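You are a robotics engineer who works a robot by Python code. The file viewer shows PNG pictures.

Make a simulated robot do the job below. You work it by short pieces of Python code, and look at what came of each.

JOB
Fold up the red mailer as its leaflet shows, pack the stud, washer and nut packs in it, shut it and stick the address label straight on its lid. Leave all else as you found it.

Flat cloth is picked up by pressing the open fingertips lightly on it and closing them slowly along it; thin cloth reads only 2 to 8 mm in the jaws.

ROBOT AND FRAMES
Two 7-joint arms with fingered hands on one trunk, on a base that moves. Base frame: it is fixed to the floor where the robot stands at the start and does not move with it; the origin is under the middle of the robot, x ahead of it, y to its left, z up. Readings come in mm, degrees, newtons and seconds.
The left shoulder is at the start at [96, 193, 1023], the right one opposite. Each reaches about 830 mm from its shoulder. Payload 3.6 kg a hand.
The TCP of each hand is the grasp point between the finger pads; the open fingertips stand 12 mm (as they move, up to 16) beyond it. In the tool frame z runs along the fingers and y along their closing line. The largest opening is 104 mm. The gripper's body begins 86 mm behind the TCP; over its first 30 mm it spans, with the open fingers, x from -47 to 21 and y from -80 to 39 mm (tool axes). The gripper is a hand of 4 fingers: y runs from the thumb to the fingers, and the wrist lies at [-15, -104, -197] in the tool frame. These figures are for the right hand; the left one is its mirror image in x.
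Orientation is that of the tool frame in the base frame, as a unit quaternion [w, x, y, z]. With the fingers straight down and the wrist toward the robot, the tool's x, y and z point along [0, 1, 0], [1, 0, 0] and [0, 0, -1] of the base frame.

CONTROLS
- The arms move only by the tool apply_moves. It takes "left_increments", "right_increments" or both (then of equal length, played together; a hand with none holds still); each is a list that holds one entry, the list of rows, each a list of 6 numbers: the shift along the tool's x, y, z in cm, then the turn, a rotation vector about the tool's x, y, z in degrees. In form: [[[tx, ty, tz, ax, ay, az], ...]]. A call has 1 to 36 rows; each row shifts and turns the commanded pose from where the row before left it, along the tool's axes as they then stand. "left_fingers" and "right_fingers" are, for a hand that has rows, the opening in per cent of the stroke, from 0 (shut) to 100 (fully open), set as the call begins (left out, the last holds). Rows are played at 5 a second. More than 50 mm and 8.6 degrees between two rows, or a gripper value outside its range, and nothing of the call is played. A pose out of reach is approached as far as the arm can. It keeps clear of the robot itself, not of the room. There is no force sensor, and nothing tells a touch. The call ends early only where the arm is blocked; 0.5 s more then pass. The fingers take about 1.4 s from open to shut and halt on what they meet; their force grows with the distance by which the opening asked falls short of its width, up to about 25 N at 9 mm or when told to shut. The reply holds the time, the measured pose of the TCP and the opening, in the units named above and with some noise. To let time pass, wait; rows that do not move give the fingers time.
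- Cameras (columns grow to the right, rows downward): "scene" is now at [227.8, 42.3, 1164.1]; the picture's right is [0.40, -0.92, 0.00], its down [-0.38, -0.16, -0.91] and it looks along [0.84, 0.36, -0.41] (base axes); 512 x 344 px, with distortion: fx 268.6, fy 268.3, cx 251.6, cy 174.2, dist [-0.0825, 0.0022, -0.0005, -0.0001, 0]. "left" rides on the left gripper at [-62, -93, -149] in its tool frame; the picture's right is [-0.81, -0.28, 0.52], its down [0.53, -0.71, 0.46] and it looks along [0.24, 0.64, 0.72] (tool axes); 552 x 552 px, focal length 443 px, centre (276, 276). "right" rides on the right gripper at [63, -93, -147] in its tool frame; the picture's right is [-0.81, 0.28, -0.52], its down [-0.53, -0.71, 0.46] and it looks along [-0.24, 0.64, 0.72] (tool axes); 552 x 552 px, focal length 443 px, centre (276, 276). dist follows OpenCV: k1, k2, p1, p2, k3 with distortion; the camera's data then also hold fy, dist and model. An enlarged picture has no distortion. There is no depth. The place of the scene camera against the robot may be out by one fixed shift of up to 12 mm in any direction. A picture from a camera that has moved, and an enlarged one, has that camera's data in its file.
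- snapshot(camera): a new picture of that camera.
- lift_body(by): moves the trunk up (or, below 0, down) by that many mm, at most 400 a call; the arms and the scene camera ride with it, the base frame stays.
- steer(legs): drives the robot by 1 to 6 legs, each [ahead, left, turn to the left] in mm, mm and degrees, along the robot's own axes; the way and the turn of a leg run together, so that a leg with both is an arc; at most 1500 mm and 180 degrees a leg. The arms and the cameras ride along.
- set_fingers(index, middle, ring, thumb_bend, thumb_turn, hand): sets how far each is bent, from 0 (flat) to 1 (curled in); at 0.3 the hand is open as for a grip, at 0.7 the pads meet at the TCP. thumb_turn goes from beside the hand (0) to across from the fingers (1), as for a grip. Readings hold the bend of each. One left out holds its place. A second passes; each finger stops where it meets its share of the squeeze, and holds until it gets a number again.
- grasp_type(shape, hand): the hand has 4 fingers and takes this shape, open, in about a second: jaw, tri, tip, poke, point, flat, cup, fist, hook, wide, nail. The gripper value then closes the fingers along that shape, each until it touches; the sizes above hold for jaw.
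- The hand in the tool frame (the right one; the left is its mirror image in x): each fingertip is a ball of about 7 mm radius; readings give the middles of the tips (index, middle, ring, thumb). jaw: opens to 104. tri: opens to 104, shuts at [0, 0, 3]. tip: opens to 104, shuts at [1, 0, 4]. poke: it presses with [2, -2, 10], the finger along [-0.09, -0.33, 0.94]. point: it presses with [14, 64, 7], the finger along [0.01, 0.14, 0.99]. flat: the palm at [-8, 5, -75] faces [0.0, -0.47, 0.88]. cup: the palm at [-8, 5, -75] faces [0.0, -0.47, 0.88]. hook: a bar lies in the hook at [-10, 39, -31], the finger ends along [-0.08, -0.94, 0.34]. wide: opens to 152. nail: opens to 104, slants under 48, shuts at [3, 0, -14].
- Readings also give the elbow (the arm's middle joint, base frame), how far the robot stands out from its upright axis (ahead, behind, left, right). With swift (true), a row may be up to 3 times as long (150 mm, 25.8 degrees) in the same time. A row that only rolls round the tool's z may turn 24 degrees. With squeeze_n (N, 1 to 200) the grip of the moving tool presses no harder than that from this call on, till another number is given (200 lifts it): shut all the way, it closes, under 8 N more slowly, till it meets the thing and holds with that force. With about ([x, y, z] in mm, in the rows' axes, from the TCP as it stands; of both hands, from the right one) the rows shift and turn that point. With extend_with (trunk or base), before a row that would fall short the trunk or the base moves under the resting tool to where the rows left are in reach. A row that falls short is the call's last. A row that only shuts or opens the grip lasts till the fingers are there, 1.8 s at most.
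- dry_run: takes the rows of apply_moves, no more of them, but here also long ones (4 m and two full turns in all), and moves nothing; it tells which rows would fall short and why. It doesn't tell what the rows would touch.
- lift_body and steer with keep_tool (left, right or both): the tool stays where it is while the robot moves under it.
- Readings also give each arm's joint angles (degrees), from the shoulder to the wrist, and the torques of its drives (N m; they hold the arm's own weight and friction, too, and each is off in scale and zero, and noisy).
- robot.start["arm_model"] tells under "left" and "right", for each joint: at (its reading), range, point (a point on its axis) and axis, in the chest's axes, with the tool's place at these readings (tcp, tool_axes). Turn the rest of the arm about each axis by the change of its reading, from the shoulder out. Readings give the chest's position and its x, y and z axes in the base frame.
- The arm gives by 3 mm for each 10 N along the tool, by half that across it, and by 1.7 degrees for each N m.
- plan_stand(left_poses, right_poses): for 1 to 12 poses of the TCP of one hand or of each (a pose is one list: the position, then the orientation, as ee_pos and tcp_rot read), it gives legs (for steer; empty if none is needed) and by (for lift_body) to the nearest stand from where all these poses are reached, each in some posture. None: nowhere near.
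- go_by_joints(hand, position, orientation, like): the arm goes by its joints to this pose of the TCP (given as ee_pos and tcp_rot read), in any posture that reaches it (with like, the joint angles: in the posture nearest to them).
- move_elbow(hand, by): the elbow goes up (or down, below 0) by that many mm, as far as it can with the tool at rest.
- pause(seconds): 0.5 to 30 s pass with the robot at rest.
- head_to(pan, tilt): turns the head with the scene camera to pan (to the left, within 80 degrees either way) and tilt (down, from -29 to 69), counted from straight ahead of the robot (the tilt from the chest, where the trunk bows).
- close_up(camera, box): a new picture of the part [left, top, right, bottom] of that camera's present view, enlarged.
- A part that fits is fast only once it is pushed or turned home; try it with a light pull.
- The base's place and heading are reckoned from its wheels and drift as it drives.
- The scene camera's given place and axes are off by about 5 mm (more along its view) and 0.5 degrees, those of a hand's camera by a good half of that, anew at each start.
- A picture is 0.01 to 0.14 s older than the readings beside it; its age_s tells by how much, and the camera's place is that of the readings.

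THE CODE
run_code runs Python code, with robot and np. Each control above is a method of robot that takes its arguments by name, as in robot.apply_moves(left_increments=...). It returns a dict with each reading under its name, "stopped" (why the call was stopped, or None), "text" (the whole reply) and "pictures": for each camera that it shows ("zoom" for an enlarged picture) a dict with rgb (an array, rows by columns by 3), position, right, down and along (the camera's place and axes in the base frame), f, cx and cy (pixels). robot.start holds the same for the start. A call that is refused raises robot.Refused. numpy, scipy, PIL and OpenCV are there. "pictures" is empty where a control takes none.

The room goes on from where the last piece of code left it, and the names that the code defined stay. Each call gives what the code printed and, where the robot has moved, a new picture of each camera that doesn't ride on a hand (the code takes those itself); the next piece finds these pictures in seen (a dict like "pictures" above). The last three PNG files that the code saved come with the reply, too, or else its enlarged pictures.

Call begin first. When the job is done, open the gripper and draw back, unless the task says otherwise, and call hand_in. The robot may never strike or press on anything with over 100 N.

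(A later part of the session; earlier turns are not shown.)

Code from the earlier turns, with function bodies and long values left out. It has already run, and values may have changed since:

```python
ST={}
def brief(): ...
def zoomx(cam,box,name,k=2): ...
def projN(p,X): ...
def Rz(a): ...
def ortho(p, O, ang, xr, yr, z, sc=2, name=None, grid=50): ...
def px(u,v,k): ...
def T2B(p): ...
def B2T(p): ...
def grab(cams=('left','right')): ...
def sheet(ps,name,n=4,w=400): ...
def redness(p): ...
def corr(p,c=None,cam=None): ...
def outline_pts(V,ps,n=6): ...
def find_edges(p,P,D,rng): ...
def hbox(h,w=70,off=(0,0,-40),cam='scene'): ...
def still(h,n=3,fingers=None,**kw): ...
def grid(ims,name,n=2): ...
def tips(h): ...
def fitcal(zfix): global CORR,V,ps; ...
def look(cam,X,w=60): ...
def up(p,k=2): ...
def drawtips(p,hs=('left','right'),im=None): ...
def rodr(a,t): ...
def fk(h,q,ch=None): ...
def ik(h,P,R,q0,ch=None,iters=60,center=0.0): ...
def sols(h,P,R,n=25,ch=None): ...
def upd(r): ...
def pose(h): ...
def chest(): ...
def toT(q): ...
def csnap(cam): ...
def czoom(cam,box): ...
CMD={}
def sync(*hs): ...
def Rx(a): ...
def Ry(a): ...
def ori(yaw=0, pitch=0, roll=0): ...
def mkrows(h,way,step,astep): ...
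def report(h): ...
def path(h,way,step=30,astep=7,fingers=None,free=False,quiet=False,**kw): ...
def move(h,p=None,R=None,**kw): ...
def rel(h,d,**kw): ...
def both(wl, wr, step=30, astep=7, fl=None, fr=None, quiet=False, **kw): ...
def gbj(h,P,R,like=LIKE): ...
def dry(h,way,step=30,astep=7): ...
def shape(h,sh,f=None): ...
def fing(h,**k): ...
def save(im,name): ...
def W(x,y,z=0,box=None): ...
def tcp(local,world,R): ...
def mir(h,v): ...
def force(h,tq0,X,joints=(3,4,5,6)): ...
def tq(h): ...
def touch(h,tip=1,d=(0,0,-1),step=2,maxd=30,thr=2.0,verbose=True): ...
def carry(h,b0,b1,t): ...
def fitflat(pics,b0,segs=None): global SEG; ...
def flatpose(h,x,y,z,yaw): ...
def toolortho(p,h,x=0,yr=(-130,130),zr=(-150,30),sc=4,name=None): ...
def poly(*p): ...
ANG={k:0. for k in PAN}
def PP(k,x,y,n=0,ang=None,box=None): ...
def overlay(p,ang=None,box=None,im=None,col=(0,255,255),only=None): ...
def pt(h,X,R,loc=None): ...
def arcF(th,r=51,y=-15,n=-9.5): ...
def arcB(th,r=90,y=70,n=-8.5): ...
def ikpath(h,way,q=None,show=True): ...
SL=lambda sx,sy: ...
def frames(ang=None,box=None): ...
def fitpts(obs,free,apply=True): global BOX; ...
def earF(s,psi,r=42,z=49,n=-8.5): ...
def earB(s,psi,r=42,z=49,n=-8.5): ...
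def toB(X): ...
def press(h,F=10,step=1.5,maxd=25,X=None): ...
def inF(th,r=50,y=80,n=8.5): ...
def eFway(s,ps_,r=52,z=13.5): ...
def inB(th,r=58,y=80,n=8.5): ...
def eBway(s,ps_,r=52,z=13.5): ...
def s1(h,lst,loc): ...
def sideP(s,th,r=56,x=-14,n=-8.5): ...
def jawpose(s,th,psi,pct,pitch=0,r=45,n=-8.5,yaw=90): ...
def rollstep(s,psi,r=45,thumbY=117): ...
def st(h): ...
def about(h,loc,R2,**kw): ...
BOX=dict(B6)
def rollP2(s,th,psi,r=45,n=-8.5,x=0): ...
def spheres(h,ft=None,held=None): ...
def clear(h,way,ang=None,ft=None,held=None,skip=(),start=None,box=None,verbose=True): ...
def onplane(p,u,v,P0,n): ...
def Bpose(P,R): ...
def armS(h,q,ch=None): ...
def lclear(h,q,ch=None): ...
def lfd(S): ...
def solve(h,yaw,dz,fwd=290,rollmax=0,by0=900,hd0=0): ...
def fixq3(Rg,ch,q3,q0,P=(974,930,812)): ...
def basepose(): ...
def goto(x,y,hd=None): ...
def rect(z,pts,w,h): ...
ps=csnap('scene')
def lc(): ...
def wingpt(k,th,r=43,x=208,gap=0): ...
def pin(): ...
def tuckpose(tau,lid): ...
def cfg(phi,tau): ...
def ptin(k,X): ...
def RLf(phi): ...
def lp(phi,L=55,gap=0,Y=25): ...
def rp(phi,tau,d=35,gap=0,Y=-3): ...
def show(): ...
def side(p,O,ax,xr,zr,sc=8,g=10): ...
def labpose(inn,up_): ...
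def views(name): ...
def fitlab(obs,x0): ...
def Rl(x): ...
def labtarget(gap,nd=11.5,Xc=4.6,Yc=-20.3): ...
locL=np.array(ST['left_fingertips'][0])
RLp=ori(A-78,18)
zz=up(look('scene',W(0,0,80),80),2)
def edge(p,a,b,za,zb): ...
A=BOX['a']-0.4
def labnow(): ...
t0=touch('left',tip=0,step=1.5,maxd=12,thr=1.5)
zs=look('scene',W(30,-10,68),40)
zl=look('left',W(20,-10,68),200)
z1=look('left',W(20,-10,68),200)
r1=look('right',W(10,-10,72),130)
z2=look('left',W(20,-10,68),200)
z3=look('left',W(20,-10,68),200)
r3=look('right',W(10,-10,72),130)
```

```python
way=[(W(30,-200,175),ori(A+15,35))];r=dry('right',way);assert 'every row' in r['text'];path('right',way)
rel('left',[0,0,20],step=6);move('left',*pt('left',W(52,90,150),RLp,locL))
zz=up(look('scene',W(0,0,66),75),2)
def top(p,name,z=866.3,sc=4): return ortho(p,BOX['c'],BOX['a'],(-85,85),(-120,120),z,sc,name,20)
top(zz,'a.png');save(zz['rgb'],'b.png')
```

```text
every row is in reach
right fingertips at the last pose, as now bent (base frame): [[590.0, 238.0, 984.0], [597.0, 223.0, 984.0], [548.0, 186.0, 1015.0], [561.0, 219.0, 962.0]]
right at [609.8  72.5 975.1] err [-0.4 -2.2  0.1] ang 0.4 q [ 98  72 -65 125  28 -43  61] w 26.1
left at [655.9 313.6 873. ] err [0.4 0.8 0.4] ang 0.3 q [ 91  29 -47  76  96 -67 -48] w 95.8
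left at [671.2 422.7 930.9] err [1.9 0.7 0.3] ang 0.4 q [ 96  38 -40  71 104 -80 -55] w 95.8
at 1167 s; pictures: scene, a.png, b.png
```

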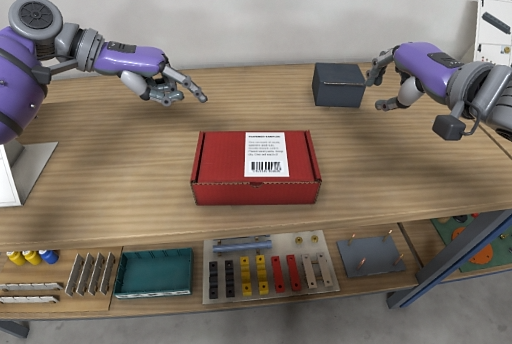

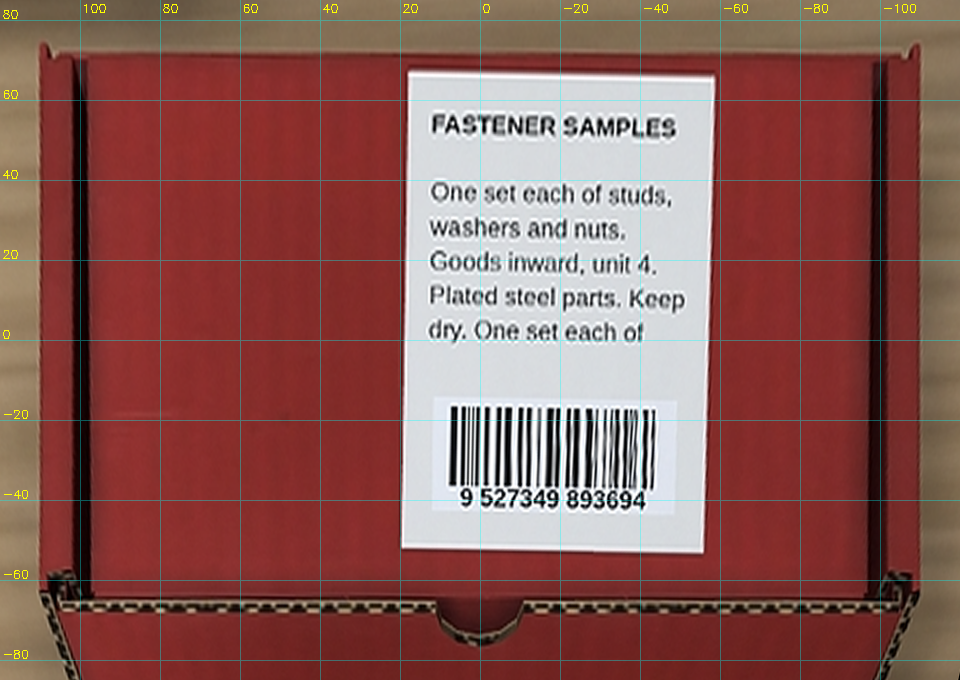

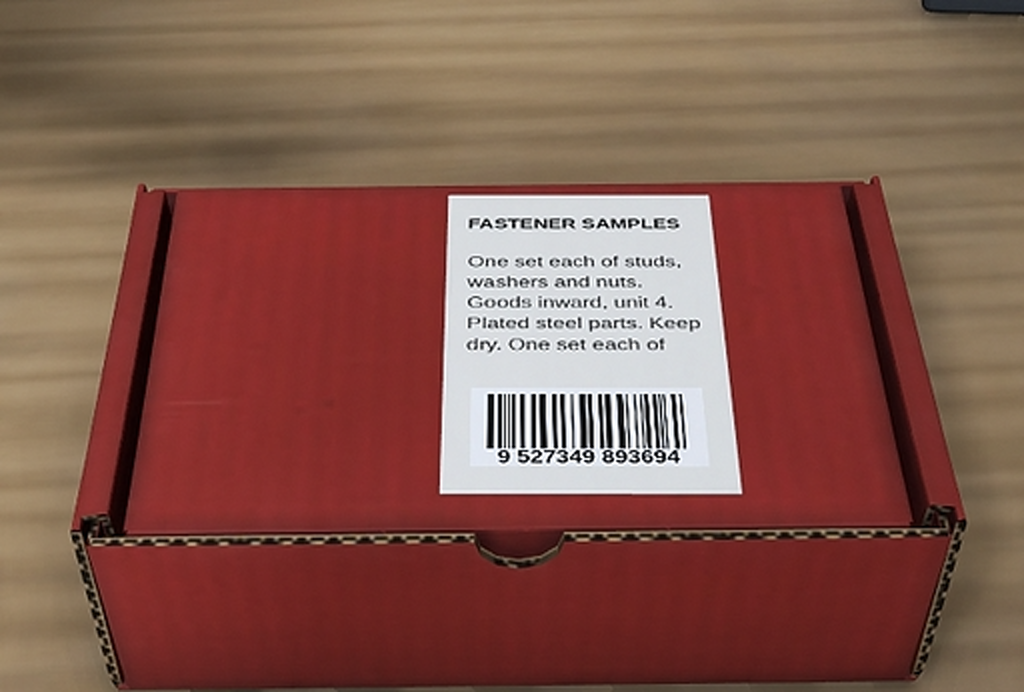

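```python
def campose(h,C,X,yaw):
    # tool pose that puts the hand camera at C, looking toward X, for a hand yaw near the given one
    cl=np.array([-62,-93,-149.]) if h=='left' else np.array([63,-93,-147.]);al=np.array([.24,.64,.72]) if h=='left' else np.array([-.24,.64,.72])
    return cl,al
Rv=ori(A-45,-12,0);Pv=W(-40,20,300)-Rv@np.array([-62,-93,-149.])
way=[(Pv,Rv)];print(toB(Pv));c=clear('left',way);r=dry('left',way);q=ikpath('left',way);print(lfd(armS('left',q)).min())
assert 'every row' in r['text'] and c[0][0]>10
path('left',way)
pl=csnap('left');save(up(pl,2)['rgb'],'b.png');top(pl,'a.png');
```

```text
[ 46.3  20.8 134.9]
left clear [(49.1, 'f0', 'lid', 1.0)]
every row is in reach
left fingertips at the last pose, as now bent (base frame): [[596.0, 399.0, 922.0], [565.0, 452.0, 992.0], [573.0, 465.0, 998.0], [574.0, 412.0, 955.0]]
[114.  20. -65.  77.  73. -84.   8.] 0.0 0.0 [ 458.7  571.9 1062. ]
232.47528841508722
left at [649.1 293.2 936.8] err [0.2 0.5 1.9] ang 0.4 q [113  20 -63  78  72 -86   8] w 95.8
at 1169 s; pictures: scene, b.png, a.png
```

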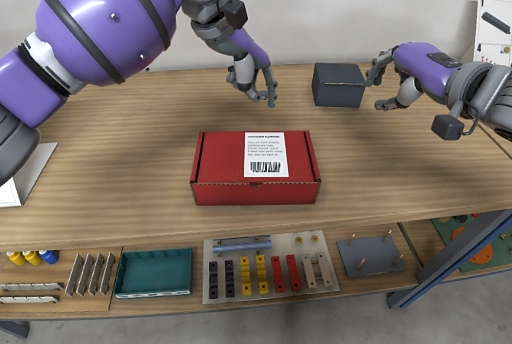

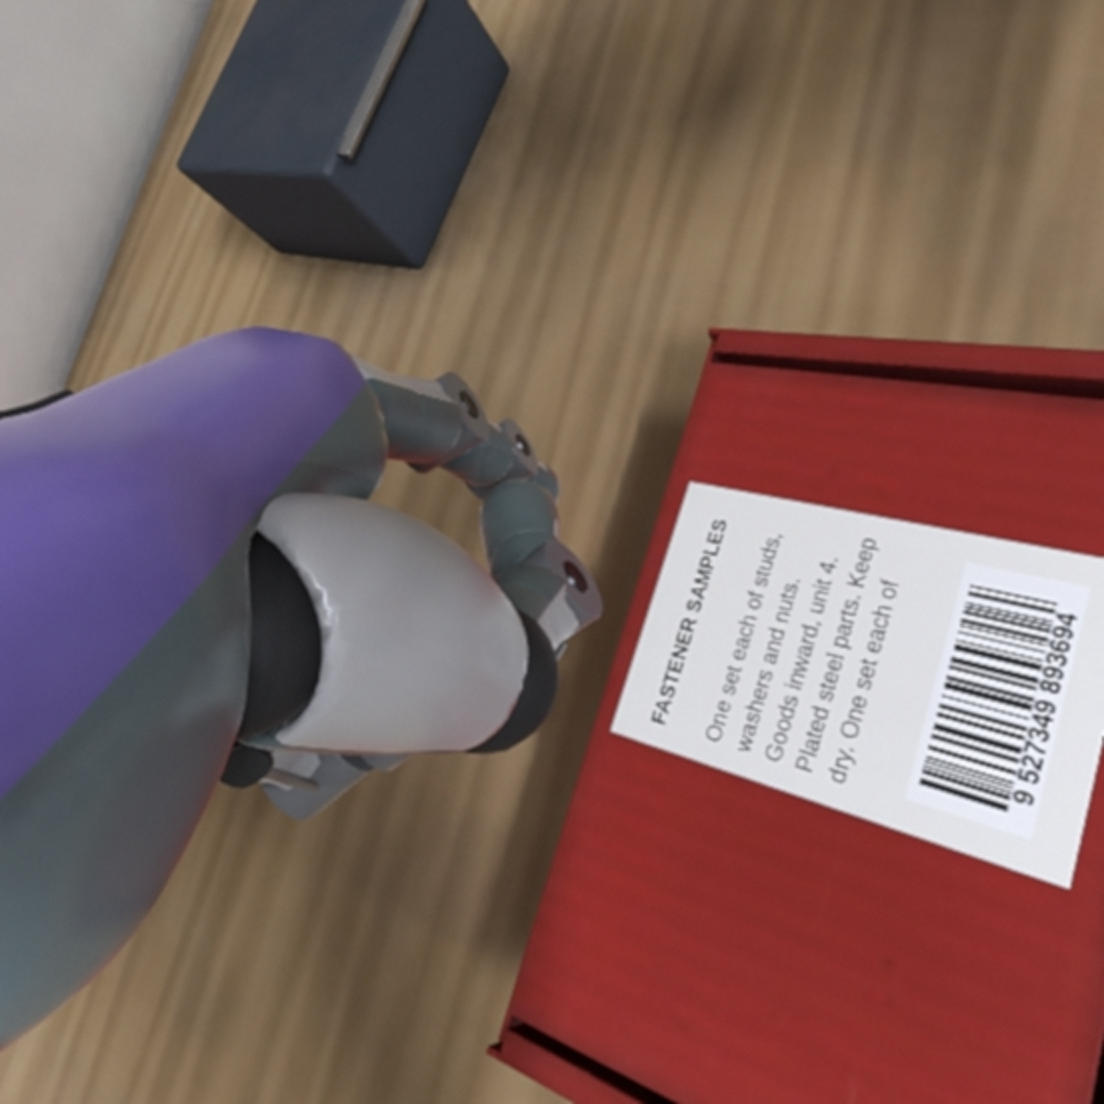

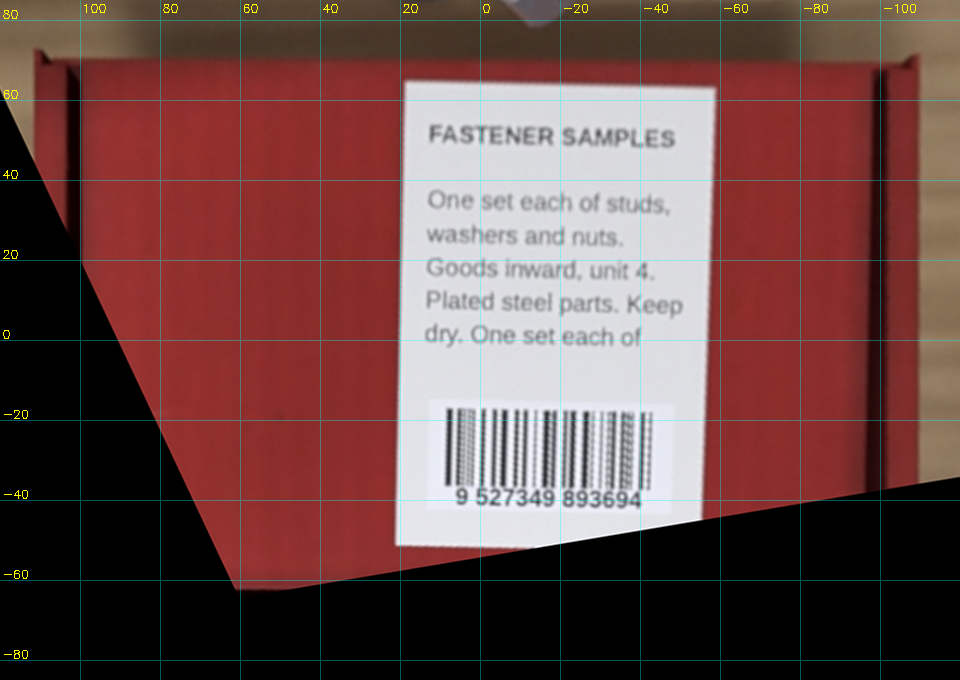

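```python
RLq=ori(A-55,4)
locL=np.array(ST['left_fingertips'][0])
def presspt(X,Y,F=7,maxd=22):
    zl=66.5-4.5*(68-X)/130+8.5
    move('left',*pt('left',W(X,Y,zl+14),RLq,locL),step=20,quiet=True)
    move('left',*pt('left',W(X,Y,zl+4),RLq,locL),step=6,quiet=True)
    t0=tq('left');s=0
    while s<maxd:
        rel('left',[0,0,-1.5],quiet=True);s+=1.5;f=force('left',t0,tips('left')[0])
        if f[2]>F:break
    still('left',3);print((X,Y),'depth',s,'F',force('left',t0,tips('left')[0]),'tip',toB(tips('left')[0]))
    return t0
way=[pt('left',W(6,-20,110),RLq,locL)];clear('left',way);dry('left',way+[pt('left',W(x,y,70),RLq,locL) for x,y in((50,6),(50,-46),(-38,-45),(-38,7))])
path('left',way,free=True)
presspt(6,-20,8)
z1=look('scene',W(0,0,66),75)
rel('left',[0,0,22],step=8)
z2=look('scene',W(0,0,66),75)
grid([z1['rgb'],z2['rgb']],'a.png',2)
```

```text
left clear [(35.7, 'f0', 'lid', 1.0)]
every row is in reach
left fingertips at the last pose, as now bent (base frame): [[473.0, 420.0, 870.0], [440.0, 491.0, 922.0], [449.0, 503.0, 927.0], [448.0, 443.0, 895.0]]
left at [586.6 318.1 904.4] err [ 0.3  0.4 -1.1] ang 0.2 q [ 97  38 -57 107  71 -70   6] w 95.8
(6, -20) depth 15.0 F [ 1.1 -0.7  9.7] tip [  5.1 -21.4  71.8]
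left at [585.2 318.4 880.5] err [-1.2  0.7  1.1] ang 0.2 q [ 95  39 -59 107  69 -67   5] w 96.0
at 1179 s; pictures: scene, a.png
```

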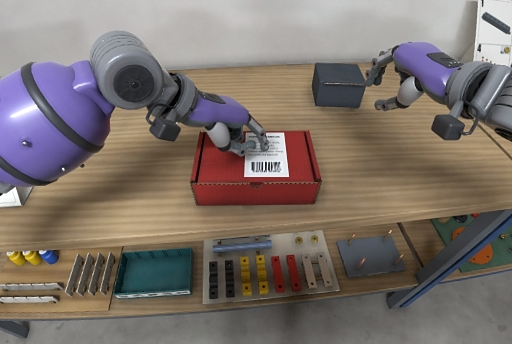

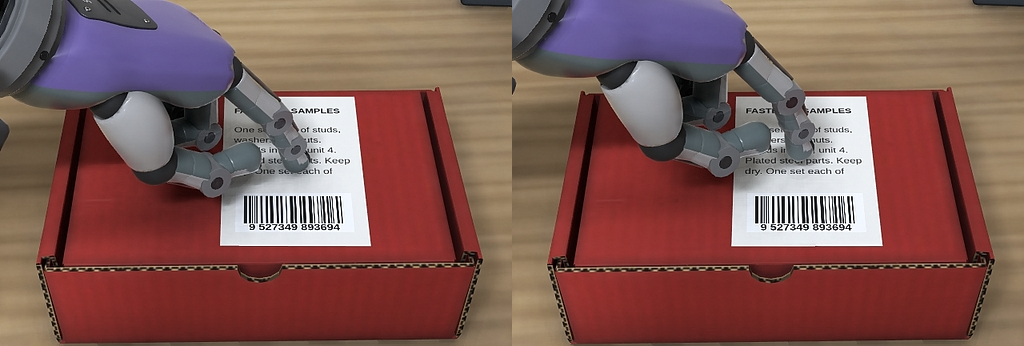

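```python
for X,Y in((50,6),(50,-46),(6,-46),(-38,-44),(-38,8),(6,7),(30,-20),(-20,-20)):
    presspt(X,Y,6);rel('left',[0,0,20],step=8,quiet=True)
move('left',*pt('left',W(40,110,150),RLq,locL))
zz=up(look('scene',W(0,0,66),75),2);top(zz,'a.png');
```

```text
(50, 6) depth 12.0 F [0.7 0.9 6.4] tip [49.5  6.5 72.8]
(50, -46) depth 10.5 F [ 0.  -1.1  5.3] tip [ 50.  -45.9  73. ]
(6, -46) depth 12.0 F [-0.6  1.7  6.9] tip [  4.4 -46.   70.1]
(-38, -44) depth 12.0 F [0.1 0.  7.6] tip [-36.3 -45.4  68.9]
(-38, 8) depth 13.5 F [-0.2  1.3  8.4] tip [-37.4   8.8  70. ]
(6, 7) depth 13.5 F [-0.6  1.6  8.2] tip [ 6.8  6.5 70.4]
(30, -20) depth 13.5 F [-0.   0.3  7.4] tip [ 30.2 -20.2  72. ]
(-20, -20) depth 13.5 F [-0.1 -0.9  7.7] tip [-20.7 -20.6  70. ]
left at [633.4 442.6 947.7] err [-0.1 -1.   2.2] ang 0.3 q [100  50 -50  96  88 -74 -15] w 95.8
at 1245 s; pictures: scene, a.png
```

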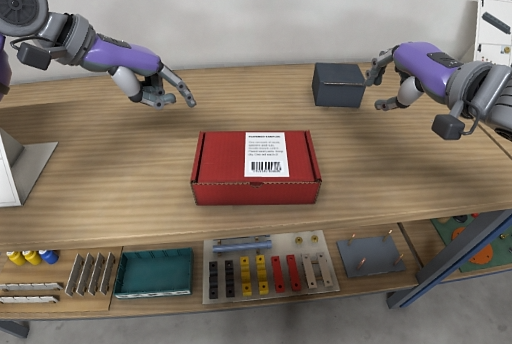

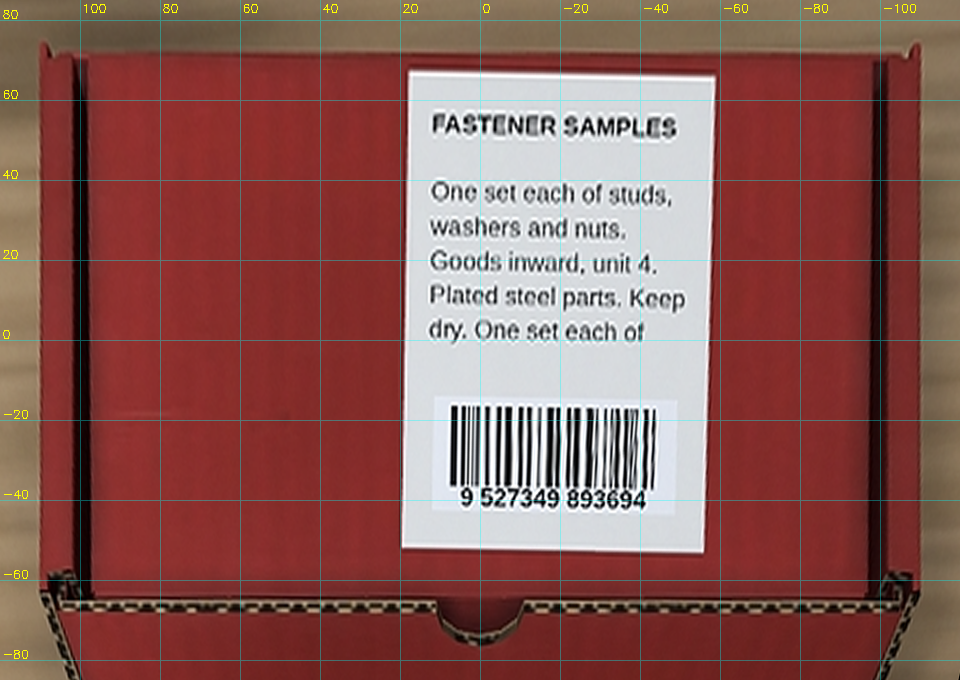

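```python
move('left',*pt('left',W(20,-20,110),RLq,locL))
t0=presspt(20,-20,2.0)
for i in range(3):
    rel('left',Rz(A)@[-2.5,0,0],step=1.5,quiet=True);print(force('left',t0,tips('left')[0]),toB(tips('left')[0]))
rel('left',[0,0,20],step=8,quiet=True)
move('left',*pt('left',W(20,150,150),RLq,locL))
zz=up(look('scene',W(0,0,50),80),2);top(zz,'a.png');save(zz['rgb'],'b.png')
Rv=ori(A-55,38,-15);Pv=W(-10,330,150)-Rv@np.array([-62,-93,-149.])
way=[(Pv,Rv)];print(toB(Pv));c=clear('left',way);r=dry('left',way);q=ikpath('left',way);print(lfd(armS('left',q)).min())
```

```text
left at [601.2 314.9 908.8] err [ 0.9 -1.4  3.3] ang 0.4 q [100  37 -58 103  72 -70   4] w 95.8
(20, -20) depth 9.0 F [ 0.7 -0.5  2.6] tip [ 20.5 -21.9  73.5]
[ 2.1 -1.7  2.2] [ 18.7 -20.5  72.5]
[ 2.1 -1.6  2.4] [ 16.7 -21.6  71.7]
[ 2.8 -2.6  0.9] [ 13.9 -19.1  71.9]
left at [619.3 484.8 947.8] err [ 1.7 -0.7  2.3] ang 0.2 q [ 99  57 -49  99  93 -73 -19] w 0.2
[120.2 219.3  75.8]
left clear [(77.3, 'f0', 'sL', 0.44)]
every row is in reach
left fingertips at the last pose, as now bent (base frame): [[632.0, 613.0, 919.0], [587.0, 695.0, 915.0], [594.0, 710.0, 913.0], [601.0, 642.0, 921.0]]
[ 83.  32. -18.  51. 106. -70. -60.] 0.0 0.0 [390.2 655.7 942.9]
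7.811658905711397
at 1258 s; pictures: scene, a.png, b.png
```

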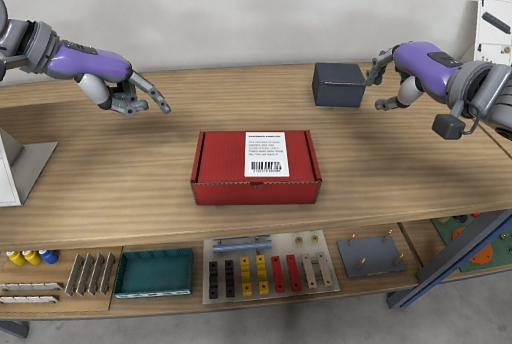

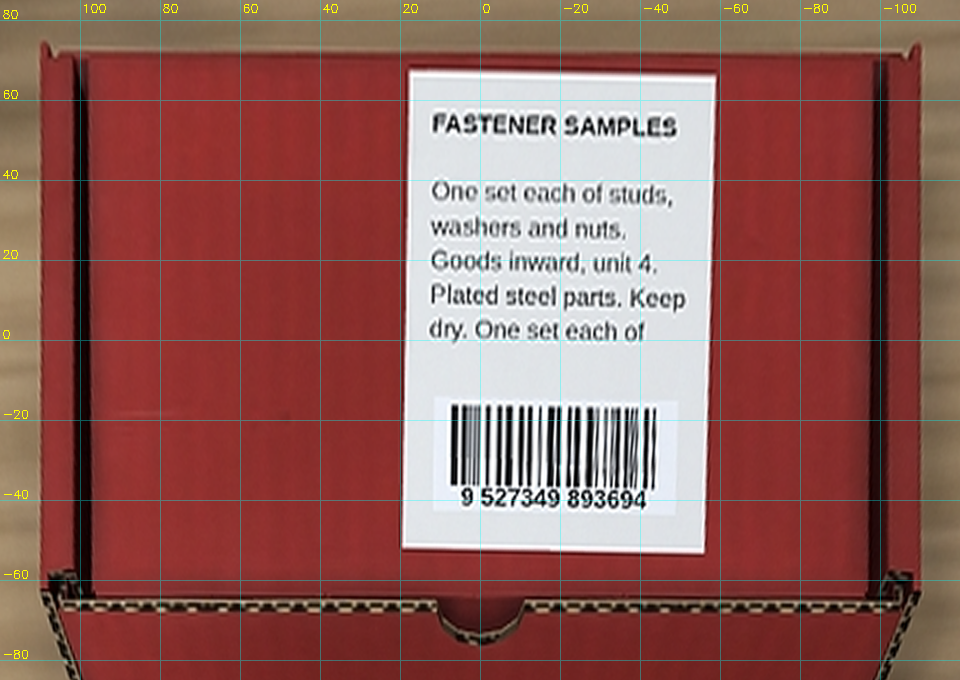

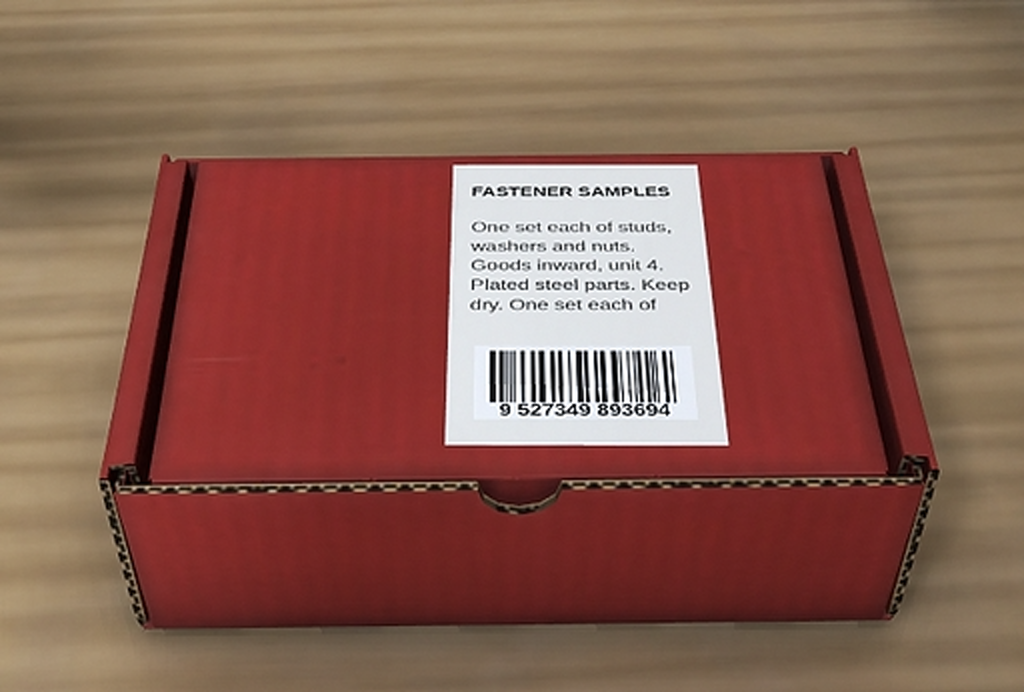

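```python
Rv=ori(A+50,30,12);Pv=W(-15,-310,175)-Rv@np.array([63,-93,-147.])
way=[(Pv,Rv)];print(toB(Pv),Pv);c=clear('right',way);r=dry('right',way);q=ikpath('right',way);S=armS('right',q);print((S[:,2]-S[:,3]).min(),(S[:,0]+S[:,3]).max(),(S[:,1]-S[:,3]).min())
assert 'every row' in r['text'] and c[0][0]>15 and (S[:,2]-S[:,3]).min()>830 and (S[:,0]+S[:,3]).max()<805
path('right',way)
pr=csnap('right');zr=look('right',W(0,-109,35),160)
a=side(zr,W(0,-109,0),Rz(A)@[1,0,0],(-85,85),(-5,85),sc=6);save(a,'a.png');save(up(pr,2)['rgb'],'b.png')
```

```text
[ 119.  -221.7   82.9] [696.5  44.  882.9]
right clear [(103.0, 'f0', 'sR', 0.73)]
every row is in reach
right fingertips at the last pose, as now bent (base frame): [[672.0, 238.0, 891.0], [686.0, 229.0, 888.0], [675.0, 170.0, 919.0], [655.0, 206.0, 871.0]]
[ 88.  42. -38.  59. 112. -59. -52.] 0.0 0.0 [301.  -76.5 973.1]
864.6752422133159 743.0446837082774 -169.75097758450295
right at [695.8  45.2 882.2] err [-0.7  1.2 -0.7] ang 0.2 q [ 98  48 -62  59 133 -51 -59] w 26.1
at 1260 s; pictures: scene, a.png, b.png
```

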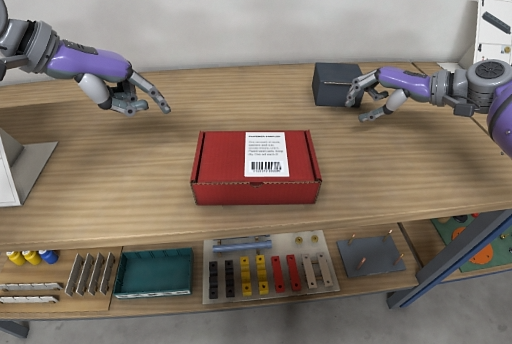

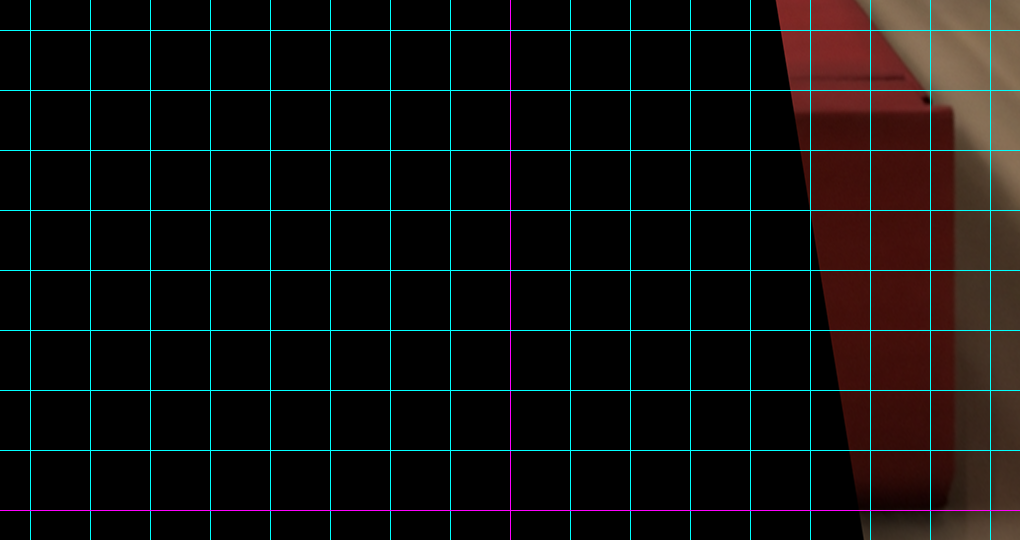

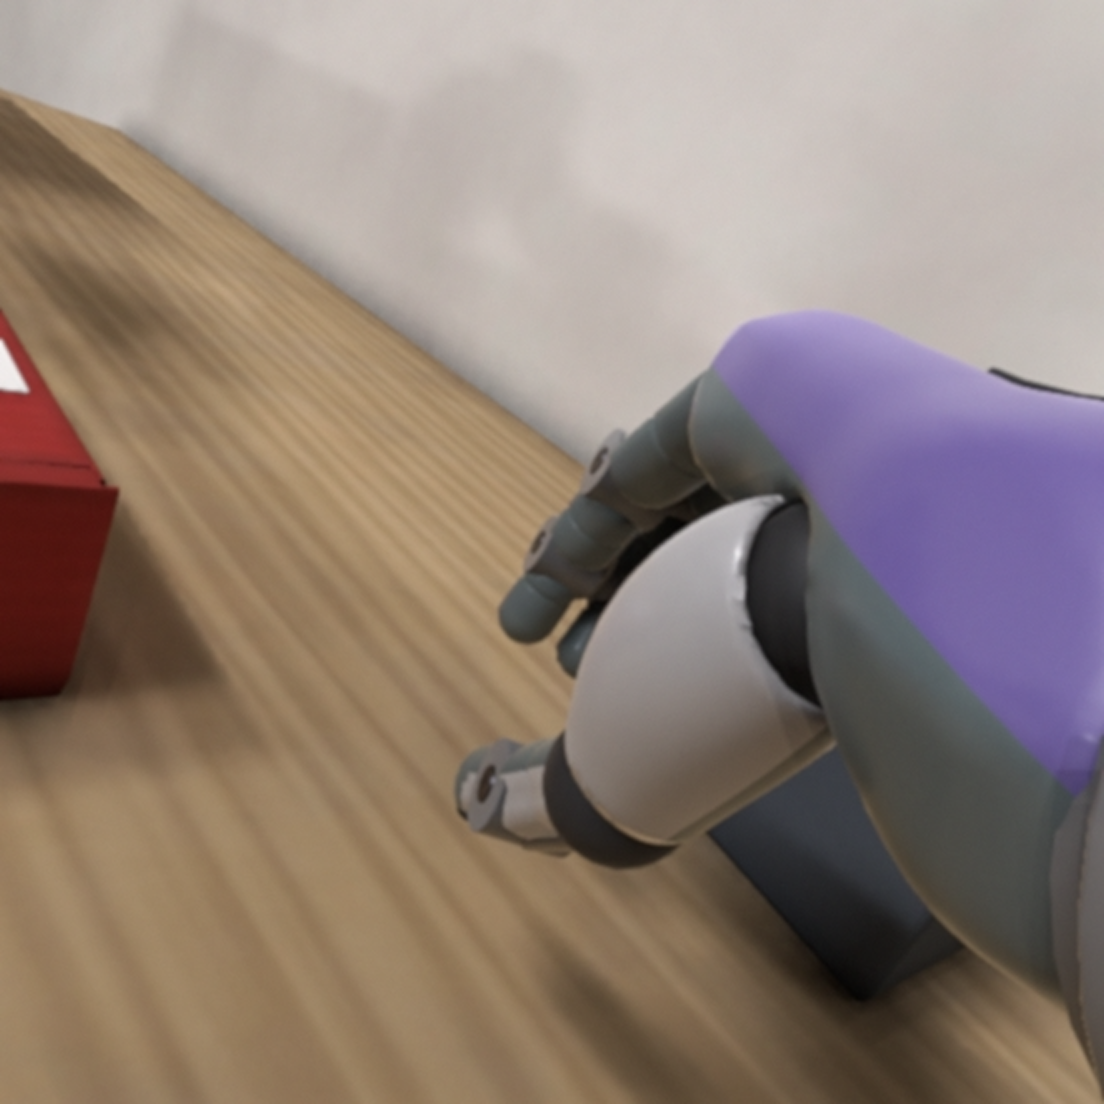

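```python
move('right',W(20,-230,170),ori(A+35,25))
r=upd(robot.lift_body(by=100));print(r['stopped']);sync()
shape('right','point',0);still('right',1,0,squeeze_n=200);locR=np.array(ST['right_fingertips'][0])
zz=up(look('scene',W(0,0,50),70),2);save(zz['rgb'],'a.png')
report('right');report('left')
```

```text
right at [598.3  43.6 969.3] err [ 1.1 -2.3 -0.7] ang 0.1 q [112  76 -77 110  90 -32  -1] w 26.1
None
right at [ 597.5   44.6 1067.3] err [ 0.1 -1.2  0.6] ang 0.3 q [ 78  66 -40 106  84 -45  -4] w 0.0
left at [ 618.8  484.7 1048. ] err [0.2 0.8 2.6] ang 0.3 q [ 83  47 -32  95  84 -84 -21] w 0.2
at 1265 s; pictures: scene, a.png
```

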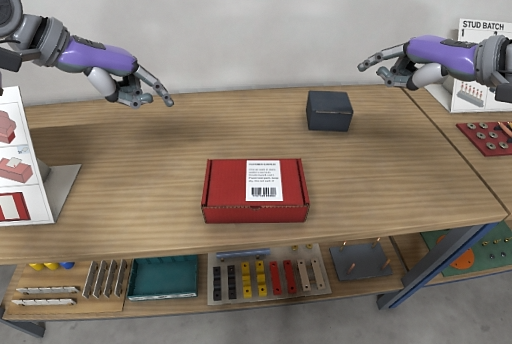

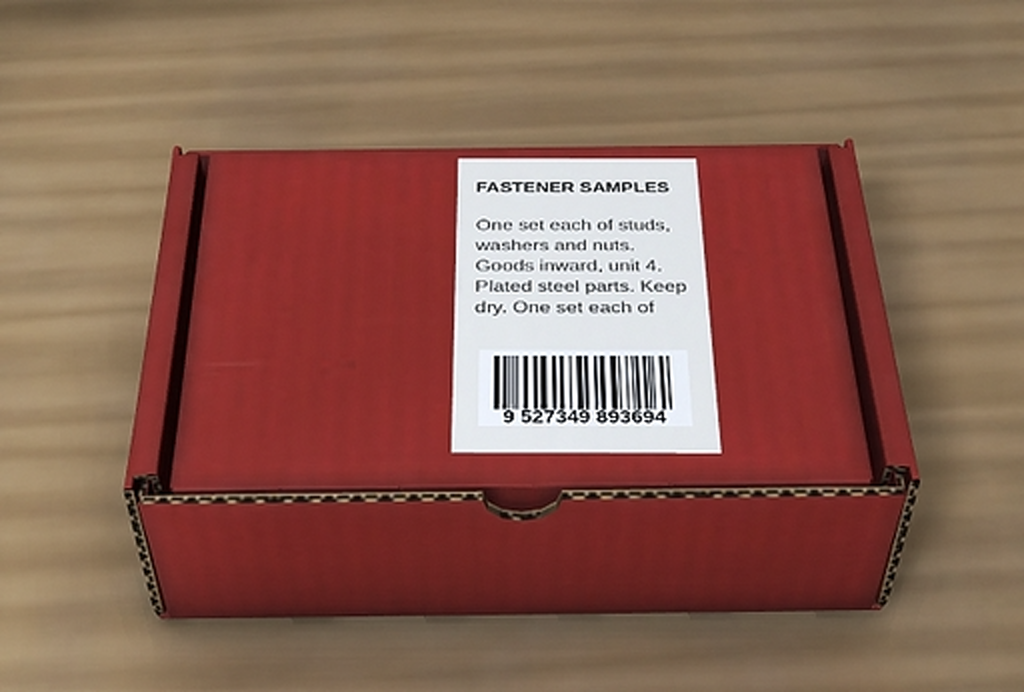

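```python
ANG.update(back=91,lid=91,front=86,tuck=88)
obs=[(zz,'base',-66.5,108,162,616),(zz,'base',-66.5,-108,880,606),(zz,'front',-131,11,482,496),(zz,'front',-131,-11,561,495),(zz,'sL',66.5,172.5,177,150),(zz,'sR',66.5,-172.5,848,142),(zz,'sL',-66.5,172.5,129,490),(zz,'sR',-66.5,-172.5,914,481),(zz,'lid',131,97.5,209,153),(zz,'lid',131,-97.5,817,146)]
fitpts(obs,['box','front','back']);A=BOX['a']
RLq=ori(A-60,6);RRf=ori(A+25,42)
def fp(x,z=54,Y=-32): return pt('right',W(x,Y,z),RRf,locR)
xw=toB(PP('front',-119,-32,-8.8))[0];print(xw)
wl=[pt('left',W(45,45,115),RLq,locL)]
wr=[pt('right',W(-100,-110,130),ori(A+30,35),locR),fp(xw-20,z=75),fp(xw-10)]
cl=clear('left',wl);cr=clear('right',wr);r1=dry('left',wl);r2=dry('right',wr+[fp(xw+8)])
w=fp(xw+5);print(clear('right',[w],start=w,skip=['front'],verbose=False));q=ikpath('right',wr);S=armS('right',q);S=S[S[:,0]+S[:,3]>480];print('lowest over table',(S[:,2]-S[:,3]).min())
```

```text
{'front': 86.4, 'back': 89.9} {'c': [605.0, 276.6], 'a': -5.9} res [0.5 1.3 0.1 0.9 4.6 4.4 3.2 3.8 2.7 3. ]
-78.57918237634496
left clear [(40.2, 'f0', 'lid', 1.0)]
right clear [(62.7, 'f0', 'front', 1.0), (21.3, 'f0', 'front', 1.0), (10.6, 'f0', 'front', 1.0)]
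every row is in reach
left fingertips at the last pose, as now bent (base frame): [[555.0, 470.0, 917.0], [526.0, 544.0, 967.0], [536.0, 556.0, 971.0], [531.0, 496.0, 941.0]]
every row is in reach
right fingertips at the last pose, as now bent (base frame): [[453.0, 376.0, 855.0], [391.0, 306.0, 851.0], [394.0, 291.0, 853.0], [415.0, 356.0, 854.0]]
[(1.8, 'f0', 'tuck', 1.0)]
[ 11.  60. -20. 134.  -0. -22.  48.] 0.0 0.0 [  45.6 -120.6 1030.5]
[  8.  30. -26. 123. -21. -18.  39.] 0.0 0.0 [ 16.7   5.8 922.9]
[ 10.  28. -26. 118. -23. -14.  40.] 0.0 0.0 [ 23.1  14.1 917.2]
lowest over table 844.6724835326972
at 1265 s; pictures: scene
```

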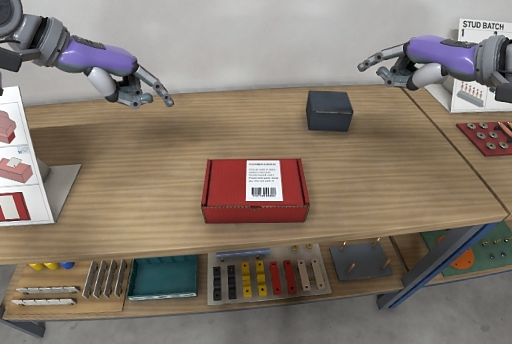

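```python
wr=[pt('right',W(-70,-110,125),ori(A+40,35),locR),fp(xw-16,z=75),fp(xw-8)]
assert 'every row' in dry('right',wr)['text'] and min(c[0] for c in clear('right',wr))>4
path('left',wl,free=True);presspt(45,45,6)
path('right',wr,free=True)
def gapview(): return look('scene',W(-68,60,62),22)['rgb']
g0=gapview()
rel('right',Rz(A)@[1.5,0,0],quiet=True);t0=tq('right')
for i in range(10):
    rel('right',Rz(A)@[1.5,0,0],quiet=True);f=Rz(-A)@force('right',t0,tips('right')[0]);print(toB(tips('right')[0]),f)
    if f[0]<-2.5 or toB(tips('right')[0])[0]>xw+5.5: break
g1=gapview()
rel('right',Rz(A)@[-14,0,0],step=4)
g2=gapview()
grid([g0,g1,g2],'a.png',3)
```

```text
every row is in reach
right fingertips at the last pose, as now bent (base frame): [[437.0, 374.0, 855.0], [375.0, 304.0, 851.0], [379.0, 288.0, 852.0], [400.0, 354.0, 854.0]]
right clear [(50.1, 'f0', 'sR', 1.0), (17.4, 'f0', 'front', 0.96), (8.6, 'f0', 'front', 1.0)]
left at [639.5 378.6 910.5] err [-1.7 -0.7  2.2] ang 0.4 q [ 74  33 -40  86  72 -69 -29] w 0.2
(45, 45) depth 13.5 F [-0.1  0.4  7.7] tip [45.3 45.  70.9]
right at [477.2 225.5 812.5] err [1.1 0.2 0.7] ang 0.3 q [  7  21 -20 117   5 -13   8] w 0.0
[-83.  -33.1  54.9] [-0.1  0.1 -0.5]
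[-81.5 -32.7  56.1] [-0.7 -0.6 -0.5]
[-80.3 -33.3  54.7] [-0.8  0.5 -0.4]
[-79.6 -31.6  55.7] [-3.7 -0.9 -0.1]
right at [470.5 224.4 813.5] err [ 0.5 -1.6  1.4] ang 0.3 q [  6  22 -20 118   4 -12   8] w 95.9
at 1282 s; pictures: scene, a.png
```

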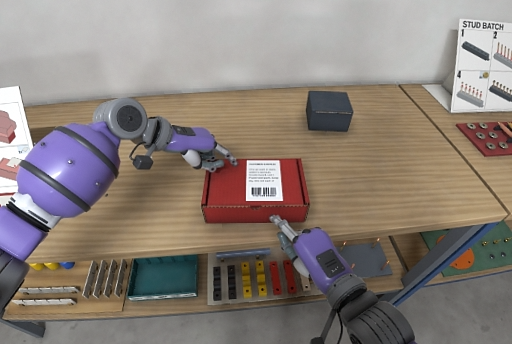

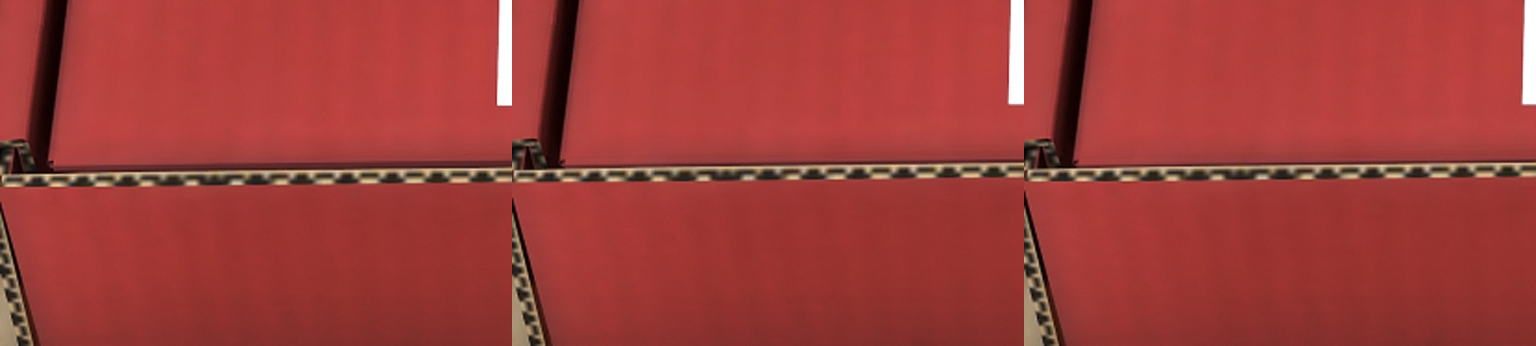

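```python
rel('left',[0,0,25],step=8)
wr=[pt('right',W(-85,-70,110),ori(A+35,38),locR),(W(-40,-240,200),ori(A+30,25))]
wl=[(CMD['left'][0]+[0,20,50],None),(W(-40,220,220),ori(A-30,20))]
assert 'every row' in dry('right',wr)['text'] and 'every row' in dry('left',wl)['text'];clear('right',wr);clear('left',wl)
q=ikpath('left',wl,show=False);print(lfd(armS('left',q)).min())
both(wl,wr)
shape('left','jaw',100);shape('right','jaw',100)
r=upd(robot.steer(legs=[[-120.,0.,0.]]));sync()
upd(robot.pause(seconds=8))
upd(robot.head_to(pan=0,tilt=38))
ps=csnap('scene');save(up(ps,2)['rgb'],'a.png')
zz=up(look('scene',W(0,0,45),55),2);save(zz['rgb'],'b.png')
```

```text
left at [642.9 379.3 884.9] err [ 1.8 -0.1  1.9] ang 0.3 q [ 72  32 -40  82  72 -66 -32] w 0.1
every row is in reach
right fingertips at the last pose, as now bent (base frame): [[549.0, 221.0, 1029.0], [495.0, 148.0, 1050.0], [501.0, 133.0, 1053.0], [515.0, 199.0, 1039.0]]
every row is in reach
left fingertips at the last pose, as now bent (base frame): [[495.0, 597.0, 1042.0], [425.0, 650.0, 1072.0], [426.0, 666.0, 1076.0], [458.0, 608.0, 1057.0]]
right clear [(13.0, 'f0', 'front', 0.26), (39.5, 'f0', 'front', 0.0)]
left clear [(16.2, 'f0', 'lid', 0.0), (66.2, 'f0', 'lid', 0.0)]
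Traceback (most recent call last):
  File "code219", line 5, in <module>
    q=ikpath('left',wl,show=False);print(lfd(armS('left',q)).min())
  File "code55", line 9, in ikpath
    P=np.array(P,float);rv=Rot.from_matrix(R0.T@R).as_rotvec()
                                           ~~~~^~
ValueError: matmul: Input operand 1 does not have enough dimensions (has 0, gufunc core with signature (n?,k),(k,m?)->(n?,m?) requires 1)
at 1283 s; pictures: scene
```

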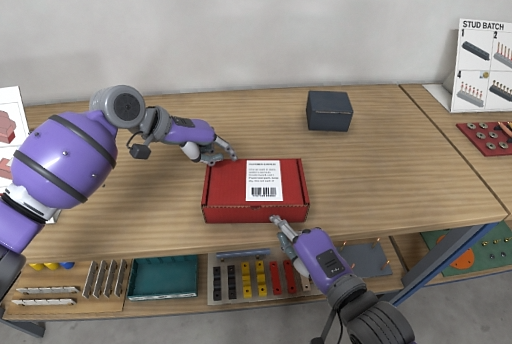

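```python
wl=[(CMD['left'][0]+[0,20,50],CMD['left'][1]),(W(-40,220,220),ori(A-30,20))]
q=ikpath('left',wl,show=False);m=lfd(armS('left',q)).min();print(m);assert m>40
both(wl,wr)
shape('left','jaw',100);shape('right','jaw',100)
r=upd(robot.steer(legs=[[-120.,0.,0.]]));sync()
upd(robot.pause(seconds=8))
upd(robot.head_to(pan=0,tilt=38))
ps=csnap('scene');save(up(ps,2)['rgb'],'a.png')
zz=up(look('scene',W(0,0,45),55),2);save(zz['rgb'],'b.png')
```

```text
234.77387489666575
left at [ 590.2  499.5 1019.6] err [ 2.4 -0.  -0.4] ang 0.3 q [ 52  61 -17 122  63 -57  10] w 0.1
right at [541.   39.8 999.9] err [ 0.3 -2.2 -0.1] ang 0.3 q [ 48  74 -25 120  68 -34   9] w 95.9
at 1300 s; pictures: scene, a.png, b.png
```

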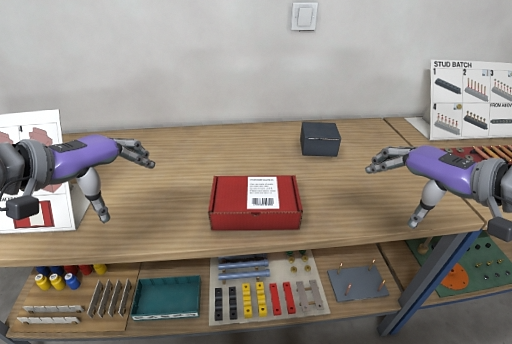

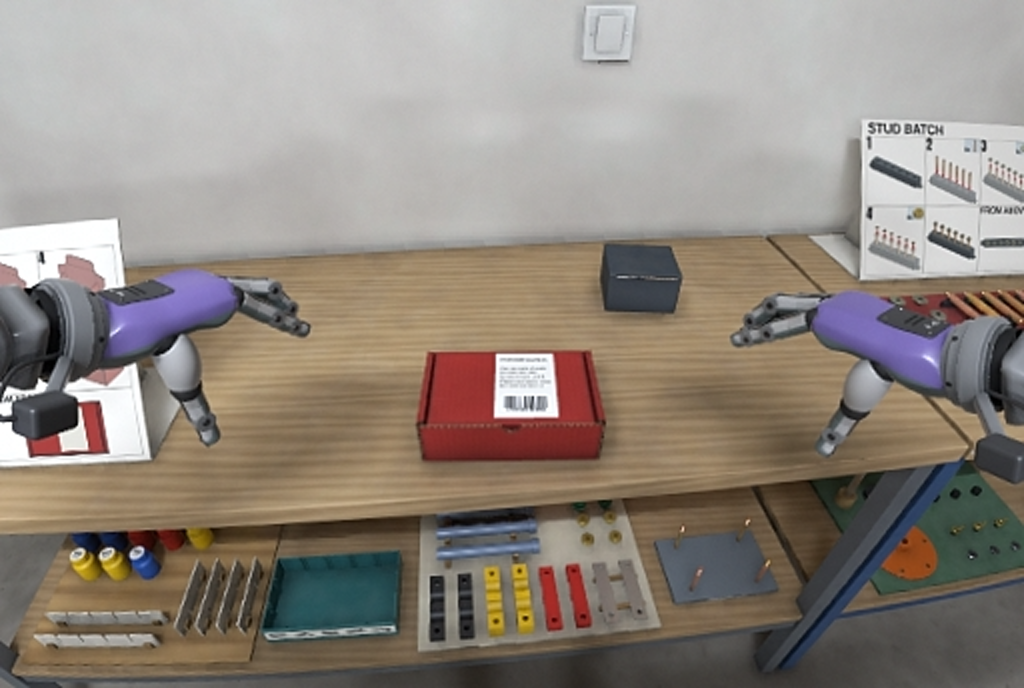

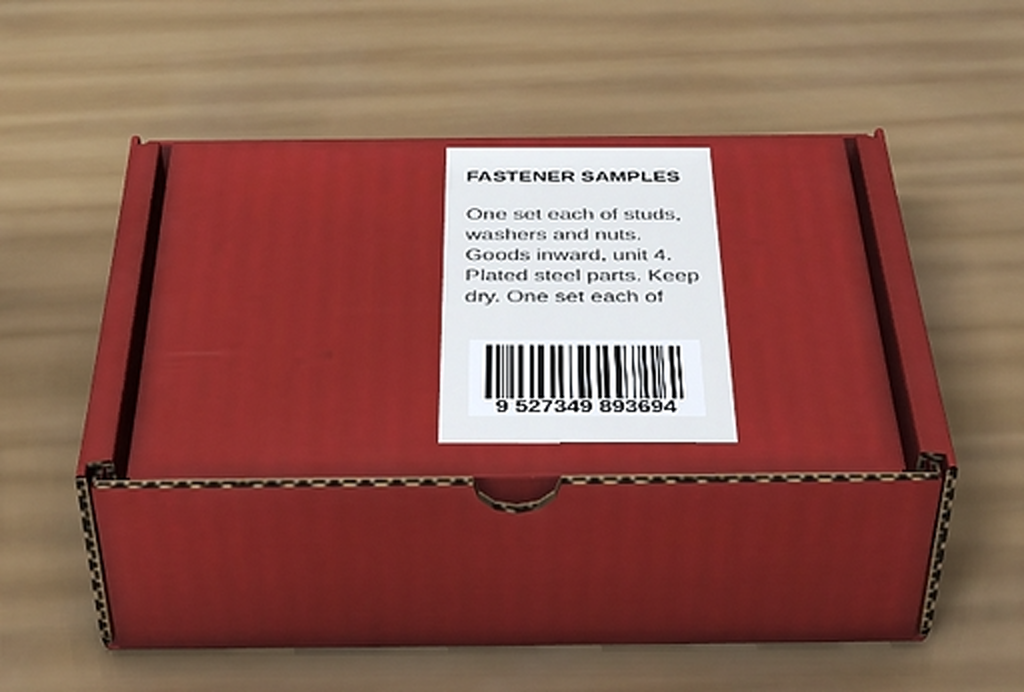

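Request:
hand_in()

```text
Handed in.
```

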